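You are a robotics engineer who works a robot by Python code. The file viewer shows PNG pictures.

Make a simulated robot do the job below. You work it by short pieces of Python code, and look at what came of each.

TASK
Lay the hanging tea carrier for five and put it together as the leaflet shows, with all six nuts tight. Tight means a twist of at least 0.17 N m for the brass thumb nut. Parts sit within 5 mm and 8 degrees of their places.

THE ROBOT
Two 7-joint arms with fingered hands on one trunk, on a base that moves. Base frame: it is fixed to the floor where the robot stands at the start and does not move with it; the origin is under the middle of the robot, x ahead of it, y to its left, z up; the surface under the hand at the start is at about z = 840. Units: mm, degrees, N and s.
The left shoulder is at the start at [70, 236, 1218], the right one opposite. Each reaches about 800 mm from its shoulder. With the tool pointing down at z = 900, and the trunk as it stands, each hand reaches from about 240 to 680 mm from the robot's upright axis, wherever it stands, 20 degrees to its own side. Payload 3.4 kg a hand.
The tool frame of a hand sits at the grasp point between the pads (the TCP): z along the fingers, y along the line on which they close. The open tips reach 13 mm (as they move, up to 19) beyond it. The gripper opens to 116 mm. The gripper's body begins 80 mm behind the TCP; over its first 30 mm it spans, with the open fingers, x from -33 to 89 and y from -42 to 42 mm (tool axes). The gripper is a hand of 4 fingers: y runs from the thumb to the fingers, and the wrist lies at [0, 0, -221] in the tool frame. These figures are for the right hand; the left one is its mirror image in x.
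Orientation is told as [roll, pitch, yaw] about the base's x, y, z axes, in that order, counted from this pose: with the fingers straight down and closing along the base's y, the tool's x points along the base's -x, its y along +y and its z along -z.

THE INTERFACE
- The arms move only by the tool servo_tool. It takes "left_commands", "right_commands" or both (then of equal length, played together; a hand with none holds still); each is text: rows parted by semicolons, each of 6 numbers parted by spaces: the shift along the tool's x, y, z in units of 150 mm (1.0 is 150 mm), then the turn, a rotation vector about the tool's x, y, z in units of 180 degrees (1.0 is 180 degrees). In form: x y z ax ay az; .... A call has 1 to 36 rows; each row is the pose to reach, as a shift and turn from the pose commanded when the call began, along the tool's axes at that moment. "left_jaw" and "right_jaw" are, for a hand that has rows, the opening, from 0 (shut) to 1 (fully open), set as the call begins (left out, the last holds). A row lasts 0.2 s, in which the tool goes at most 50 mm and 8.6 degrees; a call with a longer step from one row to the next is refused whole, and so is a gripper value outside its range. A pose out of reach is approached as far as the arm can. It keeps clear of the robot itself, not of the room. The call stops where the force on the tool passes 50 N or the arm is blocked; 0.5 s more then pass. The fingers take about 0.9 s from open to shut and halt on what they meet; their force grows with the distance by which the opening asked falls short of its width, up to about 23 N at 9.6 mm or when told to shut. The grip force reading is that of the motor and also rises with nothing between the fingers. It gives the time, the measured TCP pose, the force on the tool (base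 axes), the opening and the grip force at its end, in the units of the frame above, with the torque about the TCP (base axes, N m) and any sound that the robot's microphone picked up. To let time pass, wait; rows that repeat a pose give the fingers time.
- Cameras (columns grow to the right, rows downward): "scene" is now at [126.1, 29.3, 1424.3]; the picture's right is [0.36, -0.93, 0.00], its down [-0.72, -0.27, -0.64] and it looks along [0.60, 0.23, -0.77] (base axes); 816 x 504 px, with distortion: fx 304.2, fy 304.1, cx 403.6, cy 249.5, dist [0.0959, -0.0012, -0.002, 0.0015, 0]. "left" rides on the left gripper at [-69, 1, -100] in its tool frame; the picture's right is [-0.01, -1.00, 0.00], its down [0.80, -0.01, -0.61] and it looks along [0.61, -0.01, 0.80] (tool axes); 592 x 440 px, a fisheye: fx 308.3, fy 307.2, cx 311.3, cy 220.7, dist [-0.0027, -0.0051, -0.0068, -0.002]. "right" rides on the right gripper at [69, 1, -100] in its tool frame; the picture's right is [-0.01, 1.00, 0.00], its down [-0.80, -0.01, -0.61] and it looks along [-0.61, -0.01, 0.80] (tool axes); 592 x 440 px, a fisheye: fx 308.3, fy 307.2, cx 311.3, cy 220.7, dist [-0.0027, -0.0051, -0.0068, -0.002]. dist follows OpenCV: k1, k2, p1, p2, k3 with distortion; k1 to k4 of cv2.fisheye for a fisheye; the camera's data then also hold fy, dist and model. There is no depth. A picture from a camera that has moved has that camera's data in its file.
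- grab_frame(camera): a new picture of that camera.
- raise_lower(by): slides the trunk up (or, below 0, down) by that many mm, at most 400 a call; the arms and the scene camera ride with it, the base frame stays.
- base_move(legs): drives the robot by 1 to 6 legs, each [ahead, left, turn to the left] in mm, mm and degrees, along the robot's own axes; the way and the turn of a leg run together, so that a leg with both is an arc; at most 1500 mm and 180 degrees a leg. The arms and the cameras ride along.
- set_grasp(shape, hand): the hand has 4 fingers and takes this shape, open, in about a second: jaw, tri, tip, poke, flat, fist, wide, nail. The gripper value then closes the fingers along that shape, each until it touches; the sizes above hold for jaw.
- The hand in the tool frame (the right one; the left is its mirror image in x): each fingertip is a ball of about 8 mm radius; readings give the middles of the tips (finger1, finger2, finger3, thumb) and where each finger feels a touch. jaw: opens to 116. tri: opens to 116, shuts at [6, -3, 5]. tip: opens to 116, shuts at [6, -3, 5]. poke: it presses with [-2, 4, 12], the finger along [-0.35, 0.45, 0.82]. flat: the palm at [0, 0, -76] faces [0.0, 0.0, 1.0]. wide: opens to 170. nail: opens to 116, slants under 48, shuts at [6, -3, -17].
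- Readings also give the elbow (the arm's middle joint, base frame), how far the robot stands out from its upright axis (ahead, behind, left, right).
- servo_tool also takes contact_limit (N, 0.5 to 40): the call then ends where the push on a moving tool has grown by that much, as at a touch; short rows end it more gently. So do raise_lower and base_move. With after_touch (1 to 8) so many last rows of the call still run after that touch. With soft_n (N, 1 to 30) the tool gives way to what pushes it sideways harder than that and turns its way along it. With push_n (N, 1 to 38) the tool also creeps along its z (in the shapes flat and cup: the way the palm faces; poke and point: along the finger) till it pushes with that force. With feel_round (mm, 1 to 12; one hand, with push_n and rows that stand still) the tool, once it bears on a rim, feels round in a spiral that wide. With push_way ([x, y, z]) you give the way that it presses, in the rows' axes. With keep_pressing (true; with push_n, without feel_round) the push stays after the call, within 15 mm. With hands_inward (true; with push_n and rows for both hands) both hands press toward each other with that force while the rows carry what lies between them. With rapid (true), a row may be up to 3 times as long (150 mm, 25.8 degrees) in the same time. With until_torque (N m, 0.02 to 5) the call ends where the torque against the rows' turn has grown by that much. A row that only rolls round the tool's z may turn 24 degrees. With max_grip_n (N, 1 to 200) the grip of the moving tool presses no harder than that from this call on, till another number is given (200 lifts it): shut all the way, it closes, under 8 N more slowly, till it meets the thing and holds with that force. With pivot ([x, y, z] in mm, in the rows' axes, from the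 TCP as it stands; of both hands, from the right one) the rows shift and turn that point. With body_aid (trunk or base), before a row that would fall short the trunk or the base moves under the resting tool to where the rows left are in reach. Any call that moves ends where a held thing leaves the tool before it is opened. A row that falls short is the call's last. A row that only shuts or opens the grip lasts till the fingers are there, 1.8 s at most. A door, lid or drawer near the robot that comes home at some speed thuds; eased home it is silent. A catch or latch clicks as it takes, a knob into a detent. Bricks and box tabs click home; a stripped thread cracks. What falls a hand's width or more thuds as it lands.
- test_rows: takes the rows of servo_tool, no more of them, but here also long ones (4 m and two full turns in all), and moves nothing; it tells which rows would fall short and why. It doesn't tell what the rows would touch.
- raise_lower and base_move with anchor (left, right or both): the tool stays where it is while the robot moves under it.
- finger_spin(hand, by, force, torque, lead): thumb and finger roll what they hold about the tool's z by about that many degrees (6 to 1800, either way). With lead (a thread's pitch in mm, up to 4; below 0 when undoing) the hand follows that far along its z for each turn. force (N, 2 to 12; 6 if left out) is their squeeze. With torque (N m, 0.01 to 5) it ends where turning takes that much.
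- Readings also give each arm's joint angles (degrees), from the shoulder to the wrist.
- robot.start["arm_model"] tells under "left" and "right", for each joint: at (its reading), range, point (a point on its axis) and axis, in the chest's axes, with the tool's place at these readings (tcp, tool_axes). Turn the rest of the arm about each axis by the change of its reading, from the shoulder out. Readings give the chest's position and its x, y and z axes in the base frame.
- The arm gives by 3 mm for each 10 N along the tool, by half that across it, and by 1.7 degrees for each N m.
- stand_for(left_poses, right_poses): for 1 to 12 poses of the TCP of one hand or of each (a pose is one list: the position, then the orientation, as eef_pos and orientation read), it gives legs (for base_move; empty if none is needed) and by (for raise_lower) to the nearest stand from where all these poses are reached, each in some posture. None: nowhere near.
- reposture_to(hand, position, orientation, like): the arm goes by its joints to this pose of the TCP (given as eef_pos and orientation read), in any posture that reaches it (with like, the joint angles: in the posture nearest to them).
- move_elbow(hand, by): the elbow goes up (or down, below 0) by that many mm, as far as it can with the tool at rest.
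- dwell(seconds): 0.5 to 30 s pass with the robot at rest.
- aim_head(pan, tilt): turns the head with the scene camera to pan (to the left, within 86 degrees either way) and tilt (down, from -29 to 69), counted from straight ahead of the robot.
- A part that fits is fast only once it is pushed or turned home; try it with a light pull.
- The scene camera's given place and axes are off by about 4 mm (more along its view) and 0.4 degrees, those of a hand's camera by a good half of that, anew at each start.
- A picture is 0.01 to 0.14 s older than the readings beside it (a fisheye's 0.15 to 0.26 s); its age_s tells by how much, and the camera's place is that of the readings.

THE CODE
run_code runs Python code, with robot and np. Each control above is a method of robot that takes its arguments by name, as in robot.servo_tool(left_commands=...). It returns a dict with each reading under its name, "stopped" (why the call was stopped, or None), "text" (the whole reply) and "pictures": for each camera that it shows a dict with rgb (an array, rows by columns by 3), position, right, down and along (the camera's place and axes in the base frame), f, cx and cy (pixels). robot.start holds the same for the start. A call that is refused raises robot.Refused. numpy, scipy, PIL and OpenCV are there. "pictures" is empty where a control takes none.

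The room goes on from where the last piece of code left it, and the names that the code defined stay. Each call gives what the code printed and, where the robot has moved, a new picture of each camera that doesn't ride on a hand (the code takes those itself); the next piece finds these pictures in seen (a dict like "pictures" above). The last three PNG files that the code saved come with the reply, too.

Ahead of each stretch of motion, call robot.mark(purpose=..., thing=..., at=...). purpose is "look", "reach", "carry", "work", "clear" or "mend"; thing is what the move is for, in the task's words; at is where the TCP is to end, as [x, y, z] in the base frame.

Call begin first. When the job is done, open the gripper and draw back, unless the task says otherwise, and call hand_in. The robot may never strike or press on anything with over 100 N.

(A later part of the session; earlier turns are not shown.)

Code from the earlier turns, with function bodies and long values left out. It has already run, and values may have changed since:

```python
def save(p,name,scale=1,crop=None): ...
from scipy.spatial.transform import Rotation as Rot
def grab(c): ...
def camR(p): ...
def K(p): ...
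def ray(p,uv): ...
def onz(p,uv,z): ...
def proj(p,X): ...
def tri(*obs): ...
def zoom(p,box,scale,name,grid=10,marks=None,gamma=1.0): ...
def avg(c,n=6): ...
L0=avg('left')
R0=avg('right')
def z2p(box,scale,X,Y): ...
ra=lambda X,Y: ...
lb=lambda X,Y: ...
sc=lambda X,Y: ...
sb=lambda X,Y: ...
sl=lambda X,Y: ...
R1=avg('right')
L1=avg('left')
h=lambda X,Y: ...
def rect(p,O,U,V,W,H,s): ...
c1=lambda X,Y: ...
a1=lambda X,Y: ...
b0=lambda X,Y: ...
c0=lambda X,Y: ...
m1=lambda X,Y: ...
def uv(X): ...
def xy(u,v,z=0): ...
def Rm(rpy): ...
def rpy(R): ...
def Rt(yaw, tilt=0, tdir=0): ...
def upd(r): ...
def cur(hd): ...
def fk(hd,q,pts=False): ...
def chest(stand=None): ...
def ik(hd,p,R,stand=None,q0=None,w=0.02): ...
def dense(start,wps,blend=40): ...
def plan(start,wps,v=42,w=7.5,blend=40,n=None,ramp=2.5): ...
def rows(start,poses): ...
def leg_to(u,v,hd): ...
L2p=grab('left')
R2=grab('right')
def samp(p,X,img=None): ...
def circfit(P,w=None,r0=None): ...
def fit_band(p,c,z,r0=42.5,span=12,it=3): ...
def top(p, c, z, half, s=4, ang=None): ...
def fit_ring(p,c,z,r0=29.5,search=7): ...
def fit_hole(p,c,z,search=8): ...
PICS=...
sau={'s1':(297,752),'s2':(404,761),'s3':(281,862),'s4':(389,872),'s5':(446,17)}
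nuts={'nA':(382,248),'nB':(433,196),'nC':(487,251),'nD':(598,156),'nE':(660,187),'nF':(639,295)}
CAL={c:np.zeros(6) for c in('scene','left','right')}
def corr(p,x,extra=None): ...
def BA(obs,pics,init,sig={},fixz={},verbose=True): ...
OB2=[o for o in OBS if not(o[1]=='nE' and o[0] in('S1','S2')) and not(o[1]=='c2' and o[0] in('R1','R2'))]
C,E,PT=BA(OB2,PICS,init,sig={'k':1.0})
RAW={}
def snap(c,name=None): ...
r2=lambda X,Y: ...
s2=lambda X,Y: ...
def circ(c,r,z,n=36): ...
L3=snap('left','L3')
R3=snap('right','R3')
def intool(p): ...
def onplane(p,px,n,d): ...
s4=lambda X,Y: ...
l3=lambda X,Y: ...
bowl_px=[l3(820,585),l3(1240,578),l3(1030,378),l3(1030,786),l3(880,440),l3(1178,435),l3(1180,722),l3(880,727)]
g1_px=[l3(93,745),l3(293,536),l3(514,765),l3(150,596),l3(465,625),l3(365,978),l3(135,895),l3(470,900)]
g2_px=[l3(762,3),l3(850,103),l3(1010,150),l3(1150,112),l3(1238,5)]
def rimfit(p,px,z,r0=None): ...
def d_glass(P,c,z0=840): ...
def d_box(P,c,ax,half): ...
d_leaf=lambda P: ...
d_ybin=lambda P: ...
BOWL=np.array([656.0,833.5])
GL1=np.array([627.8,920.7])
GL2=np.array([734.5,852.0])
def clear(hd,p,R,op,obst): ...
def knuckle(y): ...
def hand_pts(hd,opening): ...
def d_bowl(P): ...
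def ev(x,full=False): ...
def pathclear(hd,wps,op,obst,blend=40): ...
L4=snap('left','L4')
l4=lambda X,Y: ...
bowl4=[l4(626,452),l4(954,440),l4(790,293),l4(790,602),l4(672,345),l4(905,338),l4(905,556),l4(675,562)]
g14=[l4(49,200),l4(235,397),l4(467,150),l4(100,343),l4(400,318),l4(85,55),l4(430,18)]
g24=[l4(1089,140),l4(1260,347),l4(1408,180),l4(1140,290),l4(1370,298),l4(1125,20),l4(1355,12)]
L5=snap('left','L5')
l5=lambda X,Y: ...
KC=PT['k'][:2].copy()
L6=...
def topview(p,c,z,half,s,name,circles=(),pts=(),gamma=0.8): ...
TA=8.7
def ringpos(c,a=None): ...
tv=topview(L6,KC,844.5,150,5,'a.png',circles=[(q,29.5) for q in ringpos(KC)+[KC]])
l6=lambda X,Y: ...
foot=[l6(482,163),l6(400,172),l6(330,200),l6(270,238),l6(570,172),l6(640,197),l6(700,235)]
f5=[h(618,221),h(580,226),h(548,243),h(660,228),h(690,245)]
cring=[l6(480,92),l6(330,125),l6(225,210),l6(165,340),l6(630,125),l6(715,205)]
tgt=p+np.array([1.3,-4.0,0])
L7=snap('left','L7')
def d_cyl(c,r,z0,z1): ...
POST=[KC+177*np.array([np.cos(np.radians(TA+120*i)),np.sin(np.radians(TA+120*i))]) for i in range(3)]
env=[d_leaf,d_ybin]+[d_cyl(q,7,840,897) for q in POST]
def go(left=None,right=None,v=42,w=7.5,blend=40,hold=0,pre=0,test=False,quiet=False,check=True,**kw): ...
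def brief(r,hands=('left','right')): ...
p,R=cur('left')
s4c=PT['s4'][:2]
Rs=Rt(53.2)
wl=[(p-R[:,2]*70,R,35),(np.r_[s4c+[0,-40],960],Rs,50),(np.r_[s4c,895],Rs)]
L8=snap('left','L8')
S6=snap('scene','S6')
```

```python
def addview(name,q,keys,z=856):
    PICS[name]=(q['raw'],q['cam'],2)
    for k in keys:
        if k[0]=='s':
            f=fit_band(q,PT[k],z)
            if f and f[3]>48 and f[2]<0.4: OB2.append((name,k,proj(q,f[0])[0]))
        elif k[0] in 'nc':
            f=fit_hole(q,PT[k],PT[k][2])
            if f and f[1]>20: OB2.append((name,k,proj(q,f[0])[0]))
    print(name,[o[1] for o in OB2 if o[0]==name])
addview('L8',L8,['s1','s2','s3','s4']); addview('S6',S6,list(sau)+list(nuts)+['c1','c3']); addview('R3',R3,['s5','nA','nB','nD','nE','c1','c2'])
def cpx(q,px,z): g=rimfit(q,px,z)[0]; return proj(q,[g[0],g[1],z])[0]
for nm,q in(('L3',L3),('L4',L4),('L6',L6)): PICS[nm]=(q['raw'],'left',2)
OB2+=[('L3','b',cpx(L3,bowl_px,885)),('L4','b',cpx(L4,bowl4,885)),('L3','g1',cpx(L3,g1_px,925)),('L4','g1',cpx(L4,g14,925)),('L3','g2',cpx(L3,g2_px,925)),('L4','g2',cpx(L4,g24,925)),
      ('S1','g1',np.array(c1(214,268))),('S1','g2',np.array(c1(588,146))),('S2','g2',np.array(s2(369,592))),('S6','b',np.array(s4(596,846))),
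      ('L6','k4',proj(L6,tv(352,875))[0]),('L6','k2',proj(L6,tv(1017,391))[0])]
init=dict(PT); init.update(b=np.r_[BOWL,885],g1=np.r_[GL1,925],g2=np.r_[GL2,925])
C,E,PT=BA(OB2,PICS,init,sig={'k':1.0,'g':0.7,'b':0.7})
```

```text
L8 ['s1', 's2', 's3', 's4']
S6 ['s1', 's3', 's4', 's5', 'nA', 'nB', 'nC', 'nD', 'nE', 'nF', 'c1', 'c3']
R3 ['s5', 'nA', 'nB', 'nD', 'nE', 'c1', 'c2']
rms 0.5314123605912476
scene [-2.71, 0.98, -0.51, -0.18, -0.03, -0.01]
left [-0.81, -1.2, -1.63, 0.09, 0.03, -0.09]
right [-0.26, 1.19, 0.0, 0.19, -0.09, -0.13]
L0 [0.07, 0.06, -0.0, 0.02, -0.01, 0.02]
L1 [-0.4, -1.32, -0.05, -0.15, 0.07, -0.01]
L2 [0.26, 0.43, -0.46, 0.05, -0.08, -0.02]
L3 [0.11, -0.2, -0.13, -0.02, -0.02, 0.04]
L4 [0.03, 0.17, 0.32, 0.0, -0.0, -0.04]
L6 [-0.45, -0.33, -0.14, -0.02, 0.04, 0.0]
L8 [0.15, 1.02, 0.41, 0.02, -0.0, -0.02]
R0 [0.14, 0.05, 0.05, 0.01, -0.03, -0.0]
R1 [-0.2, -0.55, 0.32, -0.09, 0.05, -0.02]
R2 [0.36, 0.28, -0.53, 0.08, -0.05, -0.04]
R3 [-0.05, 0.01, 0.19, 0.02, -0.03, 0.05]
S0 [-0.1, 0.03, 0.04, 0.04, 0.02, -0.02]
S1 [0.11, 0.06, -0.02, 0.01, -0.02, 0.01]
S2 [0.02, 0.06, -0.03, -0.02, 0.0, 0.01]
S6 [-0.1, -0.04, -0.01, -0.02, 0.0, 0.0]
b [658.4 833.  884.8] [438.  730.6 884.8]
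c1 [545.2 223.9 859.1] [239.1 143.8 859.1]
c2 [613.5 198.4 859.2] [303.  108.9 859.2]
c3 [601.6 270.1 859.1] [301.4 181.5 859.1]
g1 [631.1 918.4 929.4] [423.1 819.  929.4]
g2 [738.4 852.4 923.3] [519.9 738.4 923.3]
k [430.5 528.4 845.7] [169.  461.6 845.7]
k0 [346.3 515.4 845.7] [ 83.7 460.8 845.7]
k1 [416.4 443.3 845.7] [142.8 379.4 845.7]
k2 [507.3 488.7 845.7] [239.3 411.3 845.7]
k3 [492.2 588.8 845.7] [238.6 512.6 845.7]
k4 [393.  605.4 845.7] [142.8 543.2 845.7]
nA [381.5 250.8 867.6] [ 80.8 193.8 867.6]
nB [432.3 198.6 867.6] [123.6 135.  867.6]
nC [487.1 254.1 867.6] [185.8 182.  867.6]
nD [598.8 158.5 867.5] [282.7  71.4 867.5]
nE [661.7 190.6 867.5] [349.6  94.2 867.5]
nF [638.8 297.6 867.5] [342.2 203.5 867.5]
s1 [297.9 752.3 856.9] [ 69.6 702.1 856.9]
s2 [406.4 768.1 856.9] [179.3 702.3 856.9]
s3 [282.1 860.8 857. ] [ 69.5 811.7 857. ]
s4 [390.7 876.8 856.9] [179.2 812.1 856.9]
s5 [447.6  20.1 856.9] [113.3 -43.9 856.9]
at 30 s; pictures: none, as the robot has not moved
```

```python
CAL.update({k:v.copy() for k,v in C.items()}); KC=PT['k'][:2].copy()
MS={'left':[],'right':[]}
def addmount(raw,tcp,c):
    t,R=tcp; MS[c].append((R.T@(np.array(raw['position'])-t),camR(raw)@R))
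for q in RAW.values():
    if q['cam']!='scene': addmount(q['raw'],q['tcp'],q['cam'])
for c,p in(('left',L0),('right',R0)): addmount(p,(np.array(robot.start[c+'_eef_pos']),Rm(robot.start[c+'_orientation'])),c)
addmount(L2p,(np.array([403.9,792.6,1124.6]),Rm([0,0.1,-13.8])),'left'); addmount(R2,(np.array([444.7,422.2,1153.1]),Rm([-0.1,0,-13.8])),'right')
addmount(L1,(np.array([261.6,843.9,1124.1]),Rm([-0.1,0,8.5])),'left'); addmount(R1,(np.array([438.3,513.5,1152.8]),Rm([-0.2,0.1,8.6])),'right')
def mount(c):
    nom=np.array([-69,1,-100.] if c=='left' else [69,1,-100.])
    return (np.sum([m[0] for m in MS[c]],0)+4*nom)/(len(MS[c])+4),Rot.from_matrix(np.array([m[1] for m in MS[c]])).mean().as_matrix()
for c in MS: print(c,mount(c)[0],np.std([m[0] for m in MS[c]],0),np.round(mount(c)[1],4).tolist())
def fix(q):
    c=q['cam']; p=dict(q['raw'])
    if c!='scene':
        t,R=q['tcp']; mp,mR=mount(c); p['position']=t+R@mp; p['right'],p['down'],p['along']=mR@R.T
    o=corr(p,CAL[c]); o['raw']=q['raw']; o['cam']=c
    if c!='scene': o['tcp']=q['tcp']
    return o
def snap(c,name=None):
    q={'raw':grab(c),'cam':c}
    if c!='scene': q['tcp']=cur(c); addmount(q['raw'],q['tcp'],c)
    q=fix(q)
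    if name: RAW[name]=q
    return q
L8=fix(L8); f=fit_band(L8,PT['s4'],856.5); print(f)
# rim radius and well
print(rimfit(L8,[h(452,315),h(825,315),h(638,146),h(638,481)],859)[0])
c=f[0][:2]; robot.mark(purpose='reach',thing='first saucer',at=[*c,859])
r=go(left=[(np.r_[c,875],Rs,8),(np.r_[c,858.5],Rs)],v=15)
r=upd(robot.servo_tool(left_commands='0 0 0 0 0 0',left_jaw=0.0,max_grip_n=10)); brief(r,['left']); print(r['left_fingertips'])
L9=snap('left','L9'); save(L9,'a.png',2); print(fit_band(L9,c,856.5))
```

```text
left [-68.9   0.8 -99.6] [0.6 0.5 0.7] [[-0.0088, -1.0, 0.0001], [0.7948, -0.0071, -0.6069], [0.6068, -0.0053, 0.7948]]
right [  68.5    1.  -100.1] [1.  1.2 0.6] [[-0.0095, 1.0, 0.0001], [-0.7951, -0.0075, -0.6064], [-0.6064, -0.0059, 0.7952]]
(array([390.4, 876.3, 856.5]), np.float64(41.817907767005636), np.float64(0.05214072954594329), 90)
[391.  876.8  47.4]
left pos [390.3, 876.5, 858.4] rpy [-0.1, -0.1, 53.3] F [-0.1, 0.0, -0.1] T [0.0, -0.01, -0.01] w 100.8 gf 0.1 q [21, 90, -61, 116, -111, 55, 10]
  t 31.8 chest z 1283.2 []
left pos [390.2, 876.3, 857.9] rpy [-0.1, -0.1, 53.3] F [0.4, 0.6, 0.2] T [0.0, -0.01, 0.03] w 83.6 gf 10.1 q [21, 89, -61, 116, -111, 55, 10]
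  t 33.4 chest z 1283.2 ['left_touch: [[-17.9, 45.3, 2.4], [17.1, 44.6, 1.9], [18.0, -43.6, 2.0], [-18.5, -43.9, 2.2]]']
[[-19.1, 50.3, 4.9], [18.4, 50.5, 4.6], [19.0, -49.0, 5.4], [-19.6, -49.0, 5.0]]
(array([390. , 878.2, 856.5]), np.float64(41.36960931084223), np.float64(0.083576007822046), 88)
at 33 s; pictures: scene, a.png
```

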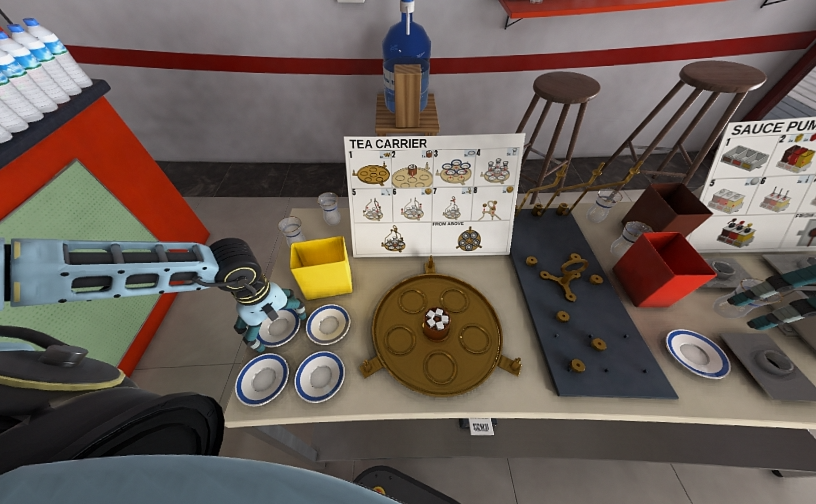

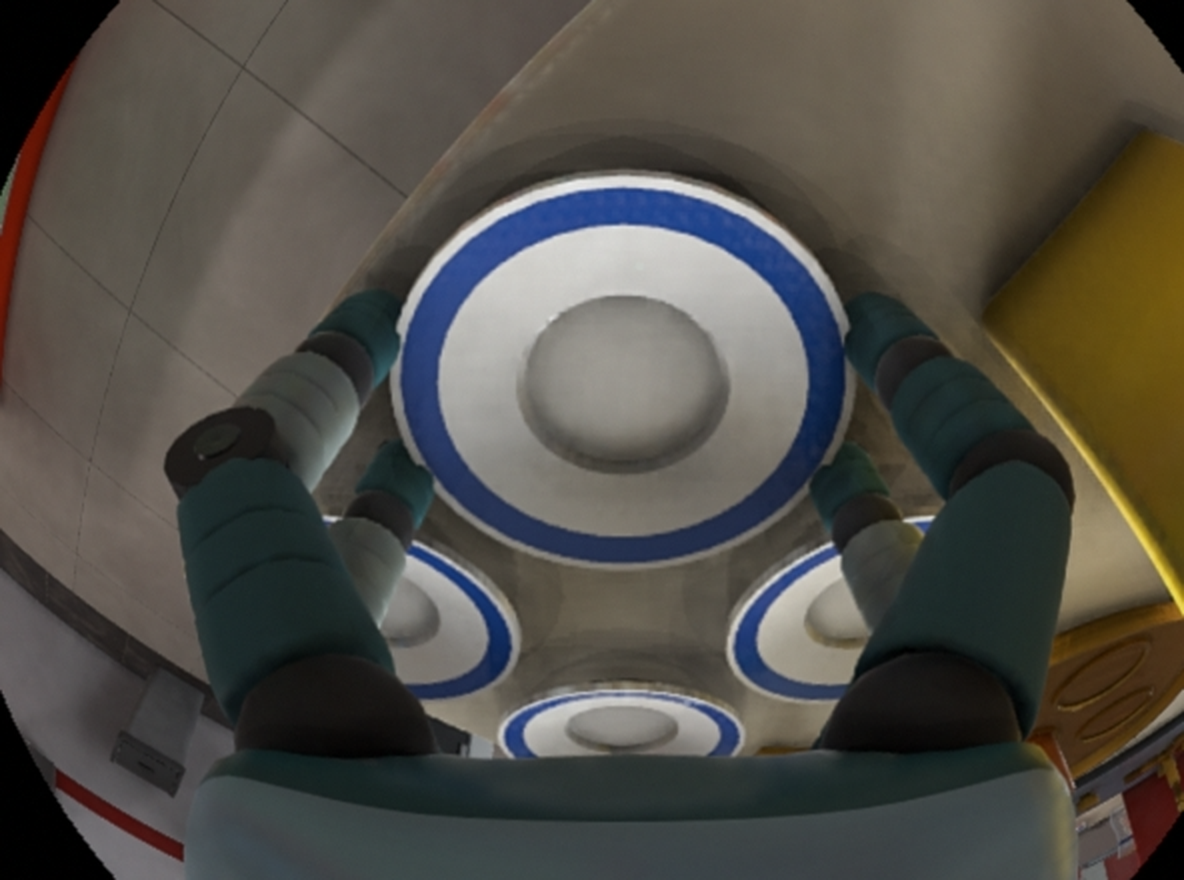

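```python
RP=ringpos(KC)
def brass(a): return (a[...,0]-a[...,2])/(a[...,0]+a[...,2]+10)
def tray_edge(p,c,z,r0,span=8):
    a=np.asarray(p['rgb'],float); th=np.radians(np.arange(0,360,2)); rr=r0+np.arange(-span,span+.01,0.25)
    X=np.stack([c[0]+np.cos(th)[:,None]*rr,c[1]+np.sin(th)[:,None]*rr,np.full((len(th),len(rr)),z)],-1)
    s=samp(p,X); px=[]
    for i in range(len(th)):
        q=s[i]
        if not np.isfinite(q).all(): continue
        b=brass(q); B=q[:,2]
        if not(b[:8].min()>0.35 and b[-8:].max()<0.25 and q[-8:].min()>45 and (q[-8:,0]>=q[-8:,2]).all()): continue
        lo=B[:len(B)//2].min(); j=np.where(b>0.35)[0][-1]; hi=B[min(j+10,len(B)-1)]; lo=B[max(j-5,0)]
        k=max(j-5,0)
        while k<len(B)-1 and B[k+1]<(lo+hi)/2: k+=1
        if k>=len(B)-1 or hi-lo<15: continue
        fr=((lo+hi)/2-B[k])/max(B[k+1]-B[k],1e-6); r_=rr[k]+0.25*fr
        px.append([c[0]+np.cos(th[i])*r_,c[1]+np.sin(th[i])*r_,z])
    return np.array(px)
for nm,q in(('L6',fix(L6)),('L7',fix(L7)),('R1',corr(R1,CAL['right'])),('R2',corr(R2,CAL['right'])),('S6',fix(S6))):
    for z in(856,860,864):
        P=tray_edge(q,KC,z,143); x,e=circfit(P[:,:2]); print(nm,z,len(P),x,round(e,2))
p,R=cur('left'); R45=Rt(45)
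wl=[(p+[0,0,85],R,45),(np.r_[RP[3],945],R45,35),(np.r_[RP[3],885],R45)]
print(pathclear('left',wl,84,env))
```

```text
L6 856 72 [430.4 529.8 140.8] 0.15
L6 860 24 [431.4 532.1 137.2] 0.18
L6 864 5 [417.4 568.7  95.9] 0.07
L7 856 77 [431.3 528.  141.5] 0.13
L7 860 25 [430.4 528.6 138.2] 0.25
Traceback (most recent call last):
  File "code35", line 22, in <module>
    P=tray_edge(q,KC,z,143); x,e=circfit(P[:,:2]); print(nm,z,len(P),x,round(e,2))
                                         ~^^^^^^
IndexError: too many indices for array: array is 1-dimensional, but 2 were indexed
at 33 s; pictures: none, as the robot has not moved
```

```python
for nm,q in(('L6',fix(L6)),('L7',fix(L7)),('R1',corr(R1,CAL['right'])),('R2',corr(R2,CAL['right'])),('S6',fix(S6))):
    for z in(852,855,858):
        P=tray_edge(q,KC,z,141,span=10)
        if len(P)>10: x,e=circfit(P[:,:2]); print(nm,z,len(P),x,round(e,2))
p,R=cur('left'); R45=Rt(45)
wl=[(p+[0,0,85],R,45),(np.r_[RP[3],945],R45,35),(np.r_[RP[3],885],R45)]
print(pathclear('left',wl,84,env))
```

```text
L6 852 73 [430.  528.3 144.3] 0.17
L6 855 73 [430.3 529.4 141.6] 0.15
L6 858 72 [430.6 530.5 139. ] 0.14
L7 852 73 [430.8 526.3 145.9] 0.13
L7 855 76 [431.2 527.6 142.6] 0.11
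L7 858 76 [431.6 528.8 139.3] 0.13
R1 852 87 [430.2 530.3 144.6] 0.44
R1 855 88 [429.8 530.1 143.5] 0.38
R1 858 86 [429.3 530.  142.5] 0.42
R2 852 98 [428.1 529.4 145.6] 0.43
R2 855 97 [427.7 528.8 144.6] 0.45
R2 858 98 [427.3 528.1 143.6] 0.51
S6 852 139 [431.5 528.  143. ] 0.41
S6 855 143 [430.  528.4 142.5] 0.44
S6 858 145 [428.5 528.3 141.6] 0.47
[ 85.7   4.7  46.7  91.8 211. ]
at 33 s; pictures: none, as the robot has not moved
```

```python
def trayfit(q,c=None):
    c=KC if c is None else c
    P=tray_edge(q,c,854.2,143.3,span=9); x,e=circfit(P[:,:2]); x2,e2=circfit(P[:,:2],r0=143.3)
    return x,round(e,2),len(P),x2[:2]
def held_saucer(q):
    t,R=q['tcp']; f=fit_band(q,t,t[2]-2.5); z=t[2]-2.5; o=np.array(q['position'])
    k=41.8/f[1]; return o+(f[0]-o)*k,f[3],round(f[2],2)
wl=[(p+[-8,-3,110],R,50),(np.r_[RP[3]+[-10,20],960],R45,40),(np.r_[RP[3],915],R45,15),(np.r_[RP[3],885],R45)]
print(pathclear('left',wl,84,env))
robot.mark(purpose='carry',thing='first saucer',at=[*RP[3],862])
r=go(left=wl,v=36); print(r['left_fingertips'])
L10=snap('left','L10'); save(L10,'a.png',2); print(held_saucer(L10),trayfit(L10),RP[3])
```

```text
[ 85.7  12.5  46.7  97.2 211. ]
left pos [490.4, 589.7, 886.4] rpy [0.0, 0.2, 44.6] F [0.1, 0.9, -1.2] T [-0.02, -0.01, -0.03] w 83.2 gf 10.2 q [47, 32, -63, 89, -126, 90, 17]
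  t 37.8 chest z 1285.6 ['left_touch: [[-18.7, 44.6, 1.1], [17.0, 44.4, 1.9], [17.1, -44.8, 0.8], [-18.2, -44.0, 2.6]]']
[[-19.1, 50.3, 4.9], [18.4, 50.5, 4.6], [19.0, -49.0, 5.4], [-19.6, -49.0, 5.0]]
(array([490. , 591.4, 884.4]), 86, np.float64(0.07)) (array([431. , 528.3, 143.3]), np.float64(0.25), 80, array([430.9, 528.3])) [491.3 588.5]
at 38 s; pictures: scene, a.png
```

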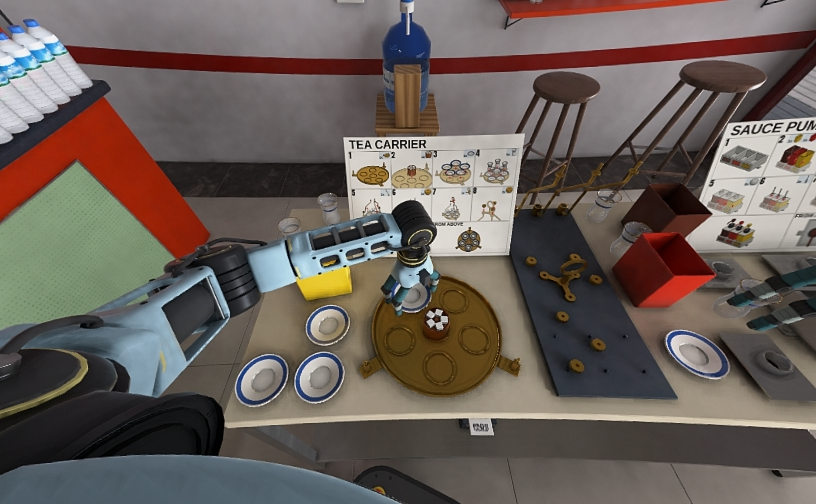

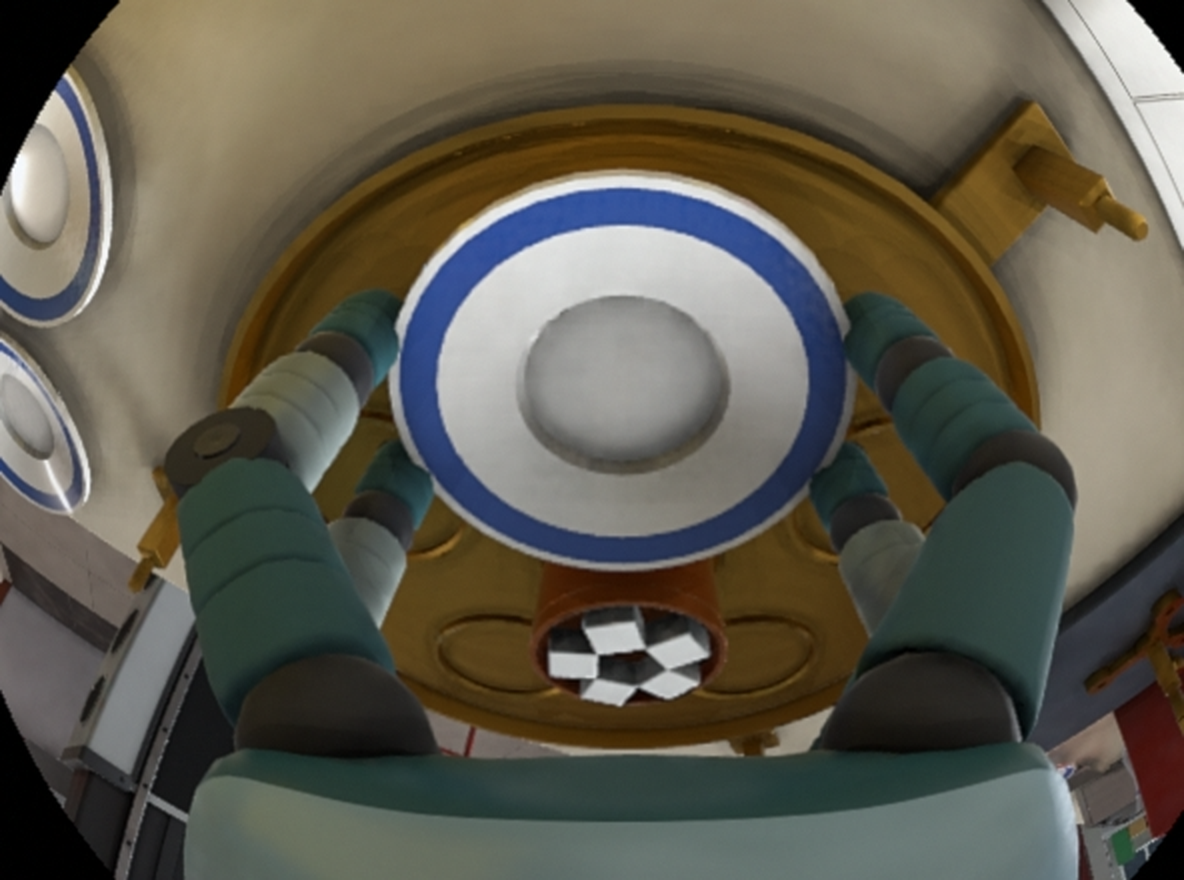

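```python
def set_saucer(hd,q,i,zend=858):
    p,R=cur(hd); hs=held_saucer(q)[0]; tf=trayfit(q); tc=tf[3] if tf[2]>35 else KC
    d=ringpos(tc)[i]-(0.75*hs[:2]+0.25*p[:2]); print('shift',d,'tray',tc)
    t=p[:2]+d
    return go(**{hd:[(np.r_[t,p[2]-10],R,6),(np.r_[t,zend],R)]},v=9,contact_limit=3)
r=set_saucer('left',L10,3)
L11=snap('left'); print(held_saucer(L11),trayfit(L11)); save(L11,'a.png',2)
```

```text
shift [ 1.6 -2.5] tray [430.9 528.3]
left pos [491.7, 587.0, 861.2] rpy [0.0, 0.2, 44.6] F [0.8, -0.1, 0.6] T [-0.04, 0.0, -0.02] w 83.2 gf 10.0 q [46, 30, -64, 85, -127, 86, 16]
  t 39.9 chest z 1285.5 ['left_touch: [[-17.0, 45.5, 1.6], [17.0, 44.3, 1.0], [17.2, -43.7, 1.5], [-17.3, -44.0, 0.7]]', "stopped in row 6 (left hand): the force on the tool changed by as much as was asked; the commanded pose now lies on the row's line, as far along as the tool got"]
(array([491.6, 588.7, 859.7]), 87, np.float64(0.11)) (array([431.3, 529. , 142.6]), np.float64(0.2), 42, array([430.6, 528.4]))
at 40 s; pictures: scene, a.png
```

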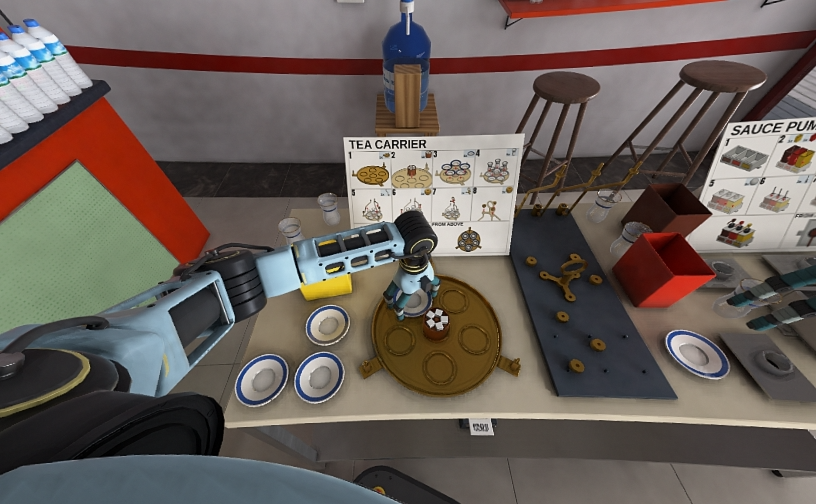

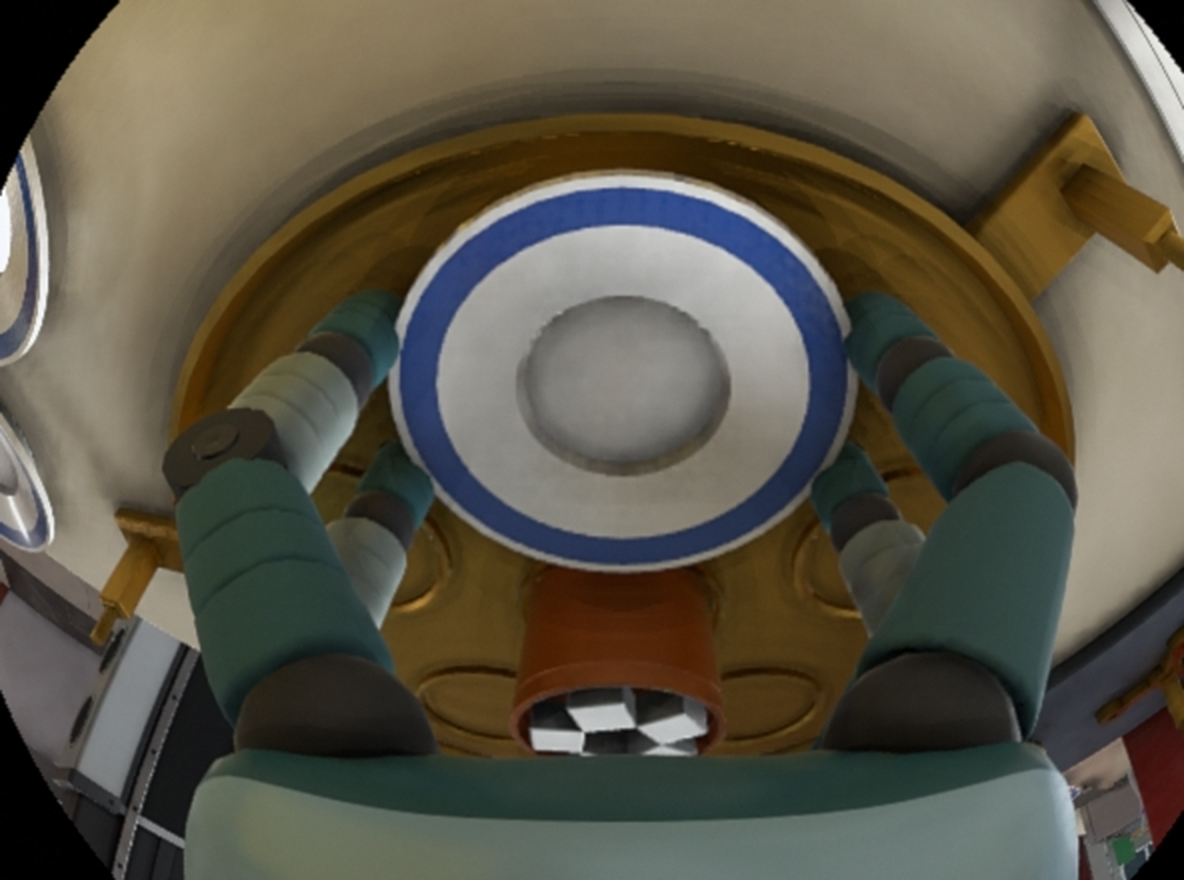

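```python
env2=env+[d_cyl(KC,29,840,898)]
p,R=cur('left'); c=PT['s2'][:2]; Rs=Rt(-37)
wl=[(p+[0,0,70],R,35),(np.r_[c+[-25,-25],945],Rs,35),(np.r_[c,890],Rs)]
print(pathclear('left',wl,100,env2), clear('left',np.r_[c,858],Rs,100,env2))
robot.mark(purpose='reach',thing='second saucer (after letting go of the first)',at=[*c,858])
r=go(left=wl,pre=2,left_jaw=99/116)
L12=snap('left','L12'); save(L12,'a.png',2); f=fit_band(L12,c,856); print(f)
S7=snap('scene'); print(fit_band(S7,RP[3],860),trayfit(S7))
```

```text
[ 74.5  13.   41.6  41.3 203.5  32.5] [141.   12.7 200.5  61.2 330.7 148.3]
left pos [406.8, 767.5, 888.1] rpy [-0.1, 0.0, -36.7] F [0.2, -0.9, 0.1] T [-0.03, 0.02, 0.01] w 99.5 gf 0.1 q [38, 74, -68, 120, -116, 73, -66]
  t 45.5 chest z 1285.5 []
(array([408.9, 765.7, 856. ]), np.float64(41.27858449963544), np.float64(0.06914923242180038), 90)
(array([492.7, 588.1, 860. ]), np.float64(41.313041967023594), np.float64(0.20615433809224726), 54) (array([430.6, 528.5, 142.7]), np.float64(0.32), 126, array([430.7, 529.1]))
at 45 s; pictures: scene, a.png
```

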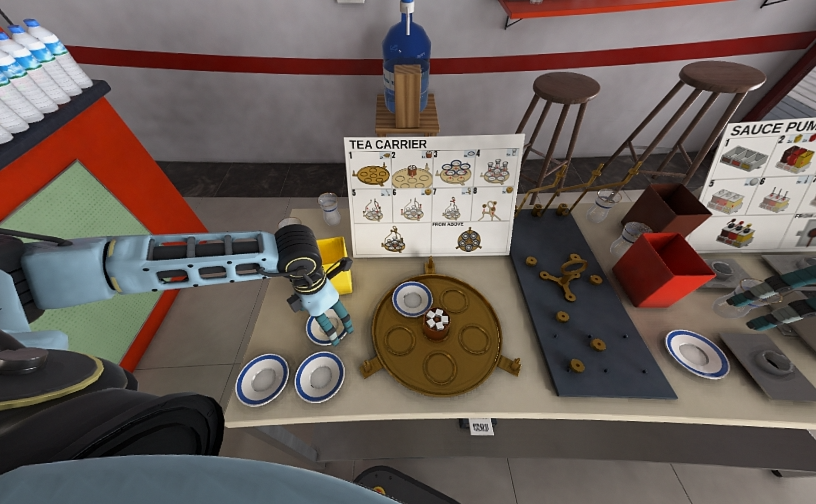

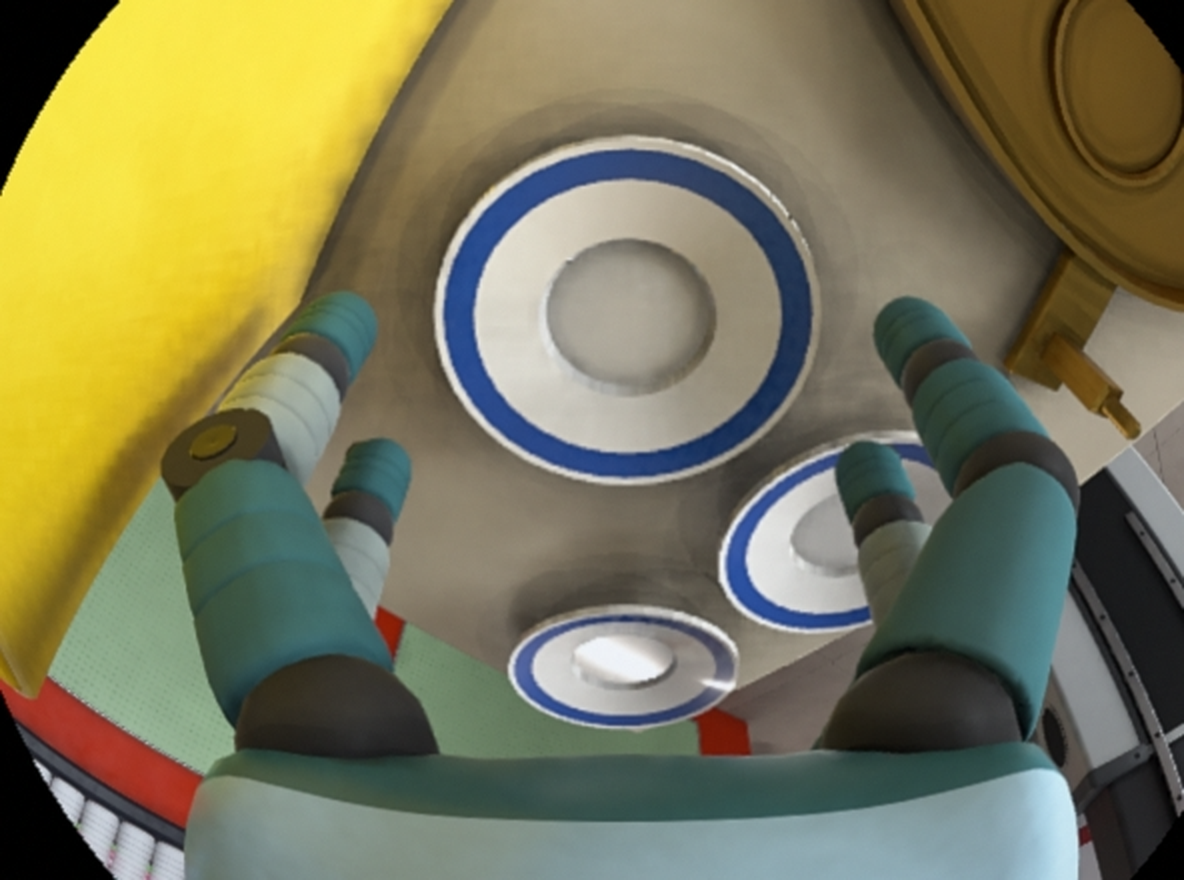

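```python
BIAS={'left':np.array([-0.4,1.2,0]),'right':np.zeros(3)}
def see_saucer(q,c,z=856):
    f=fit_band(q,c,z); o=np.array(q['position']); return o+(f[0]-o)*41.8/f[1]-q['tcp'][1]@BIAS[q['cam']]
def shut(hd,n):
    r=upd(robot.servo_tool(**{hd+'_commands':'0 0 0 0 0 0',hd+'_jaw':0.0},max_grip_n=n)); brief(r,[hd]); print('  tips',r[hd+'_fingertips']); return r
def pick_saucer(hd,q,c,dx=0):
    p,R=cur(hd); s=see_saucer(q,c); print('saucer',s); t=s-R[:,0]*dx; t[2]=0.5*(s[2]+2.3)+0.5*858
    r=go(**{hd:[(t+[0,0,14],R,8),(t,R)]},v=15)
    return shut(hd,10)
def set_saucer(hd,q,i,zend=858):
    p,R=cur(hd); hs=see_saucer(q,p,p[2]-2); tf=trayfit(q); tc=tf[3] if tf[2]>35 else KC
    d=ringpos(tc)[i]-hs[:2]; print('held',hs-p,'shift',d,'tray',tf)
    assert np.linalg.norm(d)<7
    t=p[:2]+d
    return go(**{hd:[(np.r_[t,p[2]-10],R,6),(np.r_[t,zend],R)]},v=9,contact_limit=3)
r=pick_saucer('left',L12,c)
assert 78<r['left_grip_width']<90
p,R=cur('left'); Rp=Rt(-45)
wl=[(p+[-3,-3,100],R,50),(np.r_[RP[2]+[-5,20],950],Rp,35),(np.r_[RP[2],915],Rp,15),(np.r_[RP[2],885],Rp)]
print(pathclear('left',wl,84,env2))
robot.mark(purpose='carry',thing='second saucer',at=[*RP[2],861])
r=go(left=wl,v=36)
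L13=snap('left','L13'); save(L13,'a.png',2); print(see_saucer(L13,cur('left')[0],883),trayfit(L13),RP[2],fit_band(L13,RP[3],860))
```

```text
saucer [407.2 765.5 854.3]
left pos [406.2, 765.0, 858.3] rpy [-0.1, 0.0, -36.7] F [0.4, 0.7, -0.2] T [0.02, 0.02, 0.03] w 99.5 gf 0.0 q [36, 71, -69, 116, -120, 70, -66]
  t 46.8 chest z 1285.5 []
left pos [406.3, 764.9, 858.2] rpy [-0.1, 0.0, -36.7] F [0.1, 0.1, 0.0] T [0.01, -0.02, 0.02] w 83.7 gf 10.0 q [36, 71, -69, 116, -120, 70, -66]
  t 48.2 chest z 1285.5 ['left_touch: [[-16.3, 45.9, 0.9], [16.4, 45.4, 1.2], [17.9, -45.4, 1.9], [-18.3, -44.1, 1.9]]']
  tips [[-18.6, 49.4, 5.3], [18.6, 49.8, 5.0], [18.4, -49.6, 4.6], [-19.0, -47.8, 5.1]]
[ 79.1  13.9  47.9  58.5 120.3  29.4]
left pos [505.6, 487.7, 884.5] rpy [0.1, 0.0, -45.2] F [-0.4, -0.4, -0.5] T [-0.02, -0.01, -0.04] w 82.3 gf 10.1 q [58, 13, -74, 67, -122, 85, -70]
  t 52.7 chest z 1284.1 ['left_touch: [[-15.6, 46.2, 1.2], [16.7, 44.9, 1.7], [17.4, -45.1, 0.8], [-17.9, -42.7, 2.2]]']
[504.6 489.  882.5] (array([432.2, 526.4, 142.4]), np.float64(0.23), 88, array([431.6, 526.7])) [506.5 489.1] (array([492.5, 587.5, 860. ]), np.float64(41.40024512402646), np.float64(0.15706115747353522), 39)
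at 53 s; pictures: scene, a.png
```

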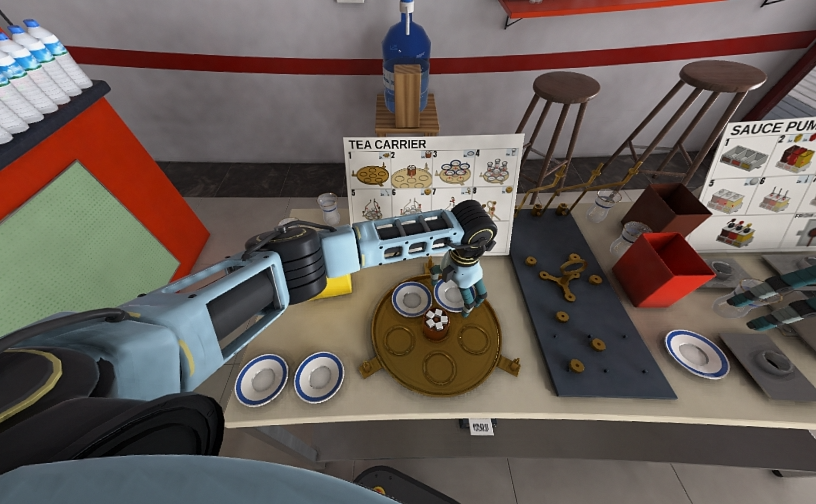

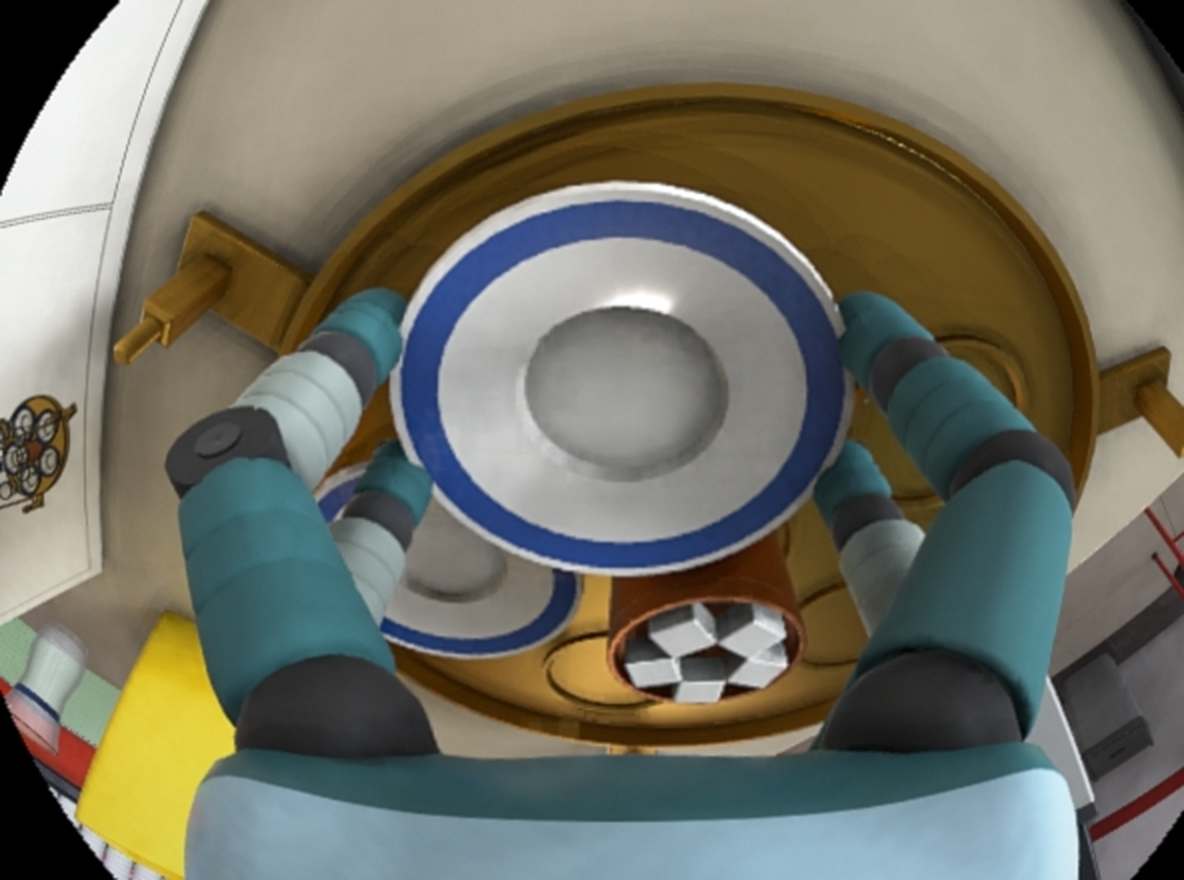

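```python
def set_saucer(hd,q,i,zend=858):
    p,R=cur(hd); hs=see_saucer(q,p,p[2]-2)+R@BIAS[hd]; tf=trayfit(q); tc=tf[3] if tf[2]>35 else KC
    d=ringpos(tc)[i]-hs[:2]; print('held',hs-p,'shift',d,'tray',tf)
    assert np.linalg.norm(d)<7
    t=p[:2]+d
    return go(**{hd:[(np.r_[t,p[2]-10],R,6),(np.r_[t,zend],R)]},v=9,contact_limit=3)
r=set_saucer('left',L13,2)
L14=snap('left'); print(held_saucer(L14),trayfit(L14)); save(L14,'a.png',2)
```

```text
held [ 0.1  1.8 -2. ] shift [ 1.9 -2. ] tray (array([432.2, 526.4, 142.4]), np.float64(0.23), 88, array([431.6, 526.7]))
left pos [507.2, 485.9, 861.8] rpy [0.1, 0.1, -45.2] F [0.4, 0.3, 0.7] T [0.01, 0.02, 0.02] w 81.6 gf 9.9 q [57, 11, -75, 62, -122, 82, -72]
  t 54.8 chest z 1284.0 ['left_touch: [[-16.2, 44.9, 1.1], [17.2, 45.5, 0.7], [17.9, -45.3, 1.6], [-18.2, -44.2, 2.4]]', "stopped in row 6 (left hand): the force on the tool changed by as much as was asked; the commanded pose now lies on the row's line, as far along as the tool got"]
(array([507.4, 487.6, 860.7]), 81, np.float64(0.13)) (array([430.1, 527.4, 144.2]), np.float64(0.08), 56, array([430.5, 526.4]))
at 55 s; pictures: scene, a.png
```

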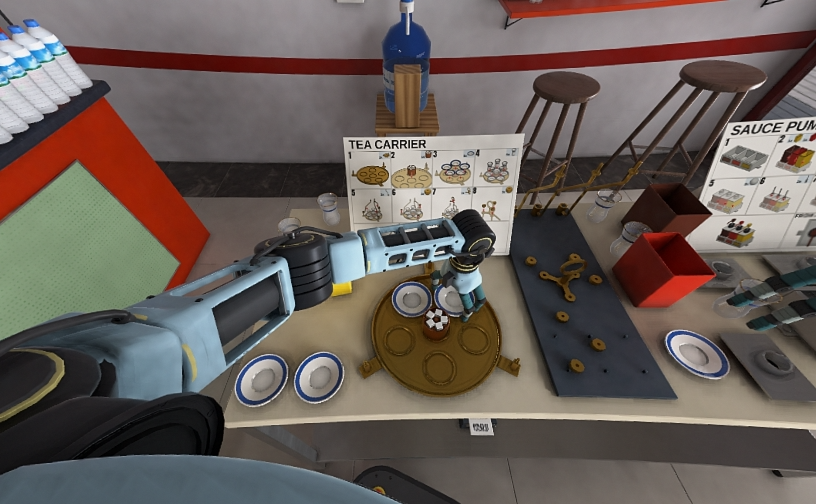

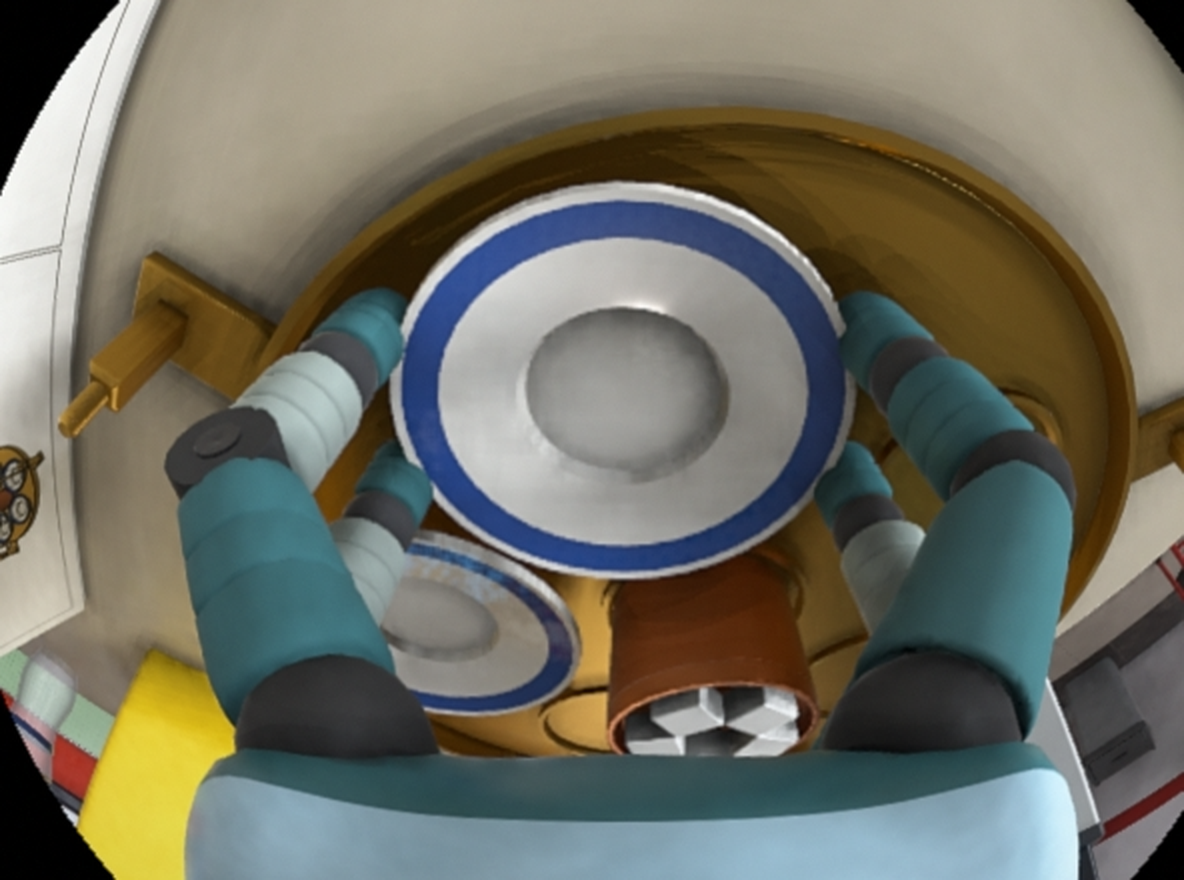

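```python
p,R=cur('left'); c=PT['s3'][:2]; Rs=Rt(-40)
wl=[(p+[0,0,75],R,35),(np.r_[c+[25,-45],935],Rs,35),(np.r_[c,890],Rs)]
print(pathclear('left',wl,98,env2))
robot.mark(purpose='reach',thing='third saucer (after letting go of the second)',at=[*c,858])
r=go(left=wl,pre=2,left_jaw=97/116)
L15=snap('left','L15'); S8=snap('scene'); print(fit_band(S8,RP[2],860),trayfit(S8))
r=pick_saucer('left',L15,c)
assert 78<r['left_grip_width']<90
p,R=cur('left'); Rp=Rt(-45)
wl=[(p+[0,0,80],R,40),(np.r_[RP[4]+[-5,15],940],Rp,25),(np.r_[RP[4],910],Rp,12),(np.r_[RP[4],885],Rp)]
print(pathclear('left',wl,84,env2))
robot.mark(purpose='carry',thing='third saucer',at=[*RP[4],861])
r=go(left=wl,v=36)
L16=snap('left','L16'); save(L16,'a.png',2); print(held_saucer(L16),trayfit(L16),RP[4],fit_band(L16,RP[3],860))
```

```text
[ 66.4  55.6  44.9  25.6 114.1  25.1]
left pos [283.6, 861.0, 888.5] rpy [0.1, 0.0, -40.2] F [-0.3, 0.0, 0.3] T [0.02, -0.01, 0.02] w 98.0 gf 0.0 q [30, 105, -82, 139, -125, 48, -67]
  t 60.1 chest z 1286.1 []
(array([507.1, 488.2, 860. ]), np.float64(41.62269000977225), np.float64(0.19798540933991404), 62) (array([430.5, 528.6, 142.7]), np.float64(0.36), 112, array([430.8, 529.2]))
saucer [283.1 857.7 854.7]
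left pos [282.8, 857.8, 856.7] rpy [0.1, 0.0, -40.2] F [0.7, -0.6, -0.1] T [0.0, 0.03, -0.06] w 98.0 gf 0.0 q [28, 99, -84, 135, -131, 47, -63]
  t 61.4 chest z 1286.1 []
left pos [282.9, 858.0, 856.4] rpy [0.1, 0.0, -40.2] F [0.1, -0.2, -1.3] T [0.03, 0.0, 0.01] w 83.5 gf 10.1 q [28, 99, -84, 135, -131, 47, -63]
  t 62.7 chest z 1286.1 ['left_touch: [[-16.3, 45.4, 1.2], [17.2, 45.6, 1.0], [16.1, -44.3, 1.3], [-17.9, -43.1, 1.1]]']
  tips [[-19.2, 50.1, 5.1], [18.5, 51.0, 4.9], [19.6, -49.3, 5.0], [-18.3, -48.3, 5.0]]
[171.6  81.9 156.9  28.5 172.6  28.9]
Traceback (most recent call last):
  File "code42", line 14, in <module>
    r=go(left=wl,v=36)
  File "code32", line 17, in go
    if 'every row is in reach' not in t['text']: raise RuntimeError(t['text'])
                                                 ^^^^^^^^^^^^^^^^^^^^^^^^^^^^^
RuntimeError: left hand would fall short: row 4, 5 (row 4: joint 4 at its end (1 is at the shoulder); short by 22.0 mm and 0.0 degrees; another posture of the arm reaches the last pose; with body_aid the robot looks for a place from which the rows are in reach)
left fingertips at the last pose, as now bent (base frame): [[441.0, 627.0, 882.0], [414.0, 654.0, 882.0], [344.0, 583.0, 882.0], [372.0, 558.0, 882.0]]
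at 63 s; pictures: scene
```

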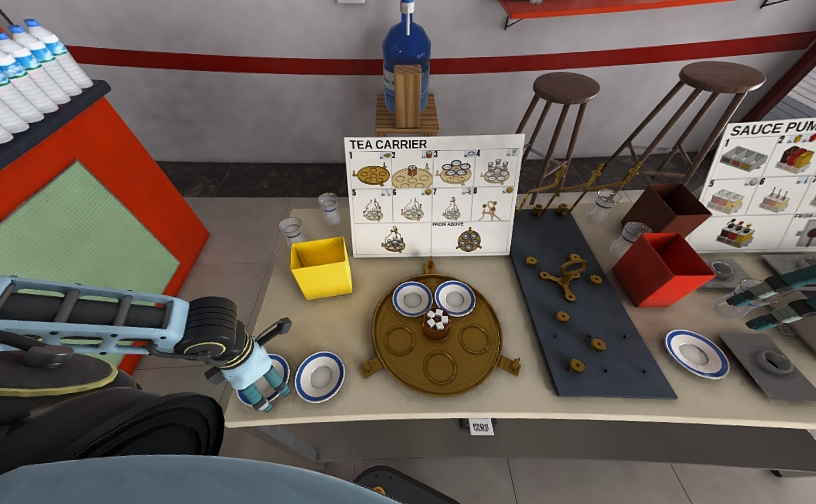

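```python
p,R=cur('left')
wl=[(p+[2,0,32],R,20),(np.array([350,800,920.]),R,50),(np.r_[RP[4]+[-5,25],935],Rp,25),(np.r_[RP[4],908],Rp,12),(np.r_[RP[4],885],Rp)]
print(pathclear('left',wl,84,env2))
r=go(left=wl,v=36)
L16=snap('left','L16'); save(L16,'a.png',2); print(held_saucer(L16),trayfit(L16),RP[4],fit_band(L16,RP[3],860))
```

```text
[171.5  60.  156.7  19.1 172.6  28.8]
left pos [394.4, 604.7, 887.4] rpy [-0.2, 0.0, -44.6] F [-0.2, -0.4, -0.5] T [-0.04, -0.01, 0.03] w 81.3 gf 10.1 q [46, 44, -74, 113, -124, 87, -55]
  t 66.8 chest z 1284.2 ['left_touch: [[-15.6, 45.0, 1.8], [17.0, 45.0, 1.0], [15.6, -45.0, 0.7], [-18.2, -42.5, 0.4]]']
(array([395. , 606.3, 886.5]), 75, np.float64(0.17)) (array([433.6, 525.6, 143.7]), np.float64(0.09), 28, array([433.1, 526.2])) [392.1 604.7] (array([494.1, 586.1, 860. ]), np.float64(41.66647499694258), np.float64(0.04127347141296411), 47)
at 67 s; pictures: scene, a.png
```

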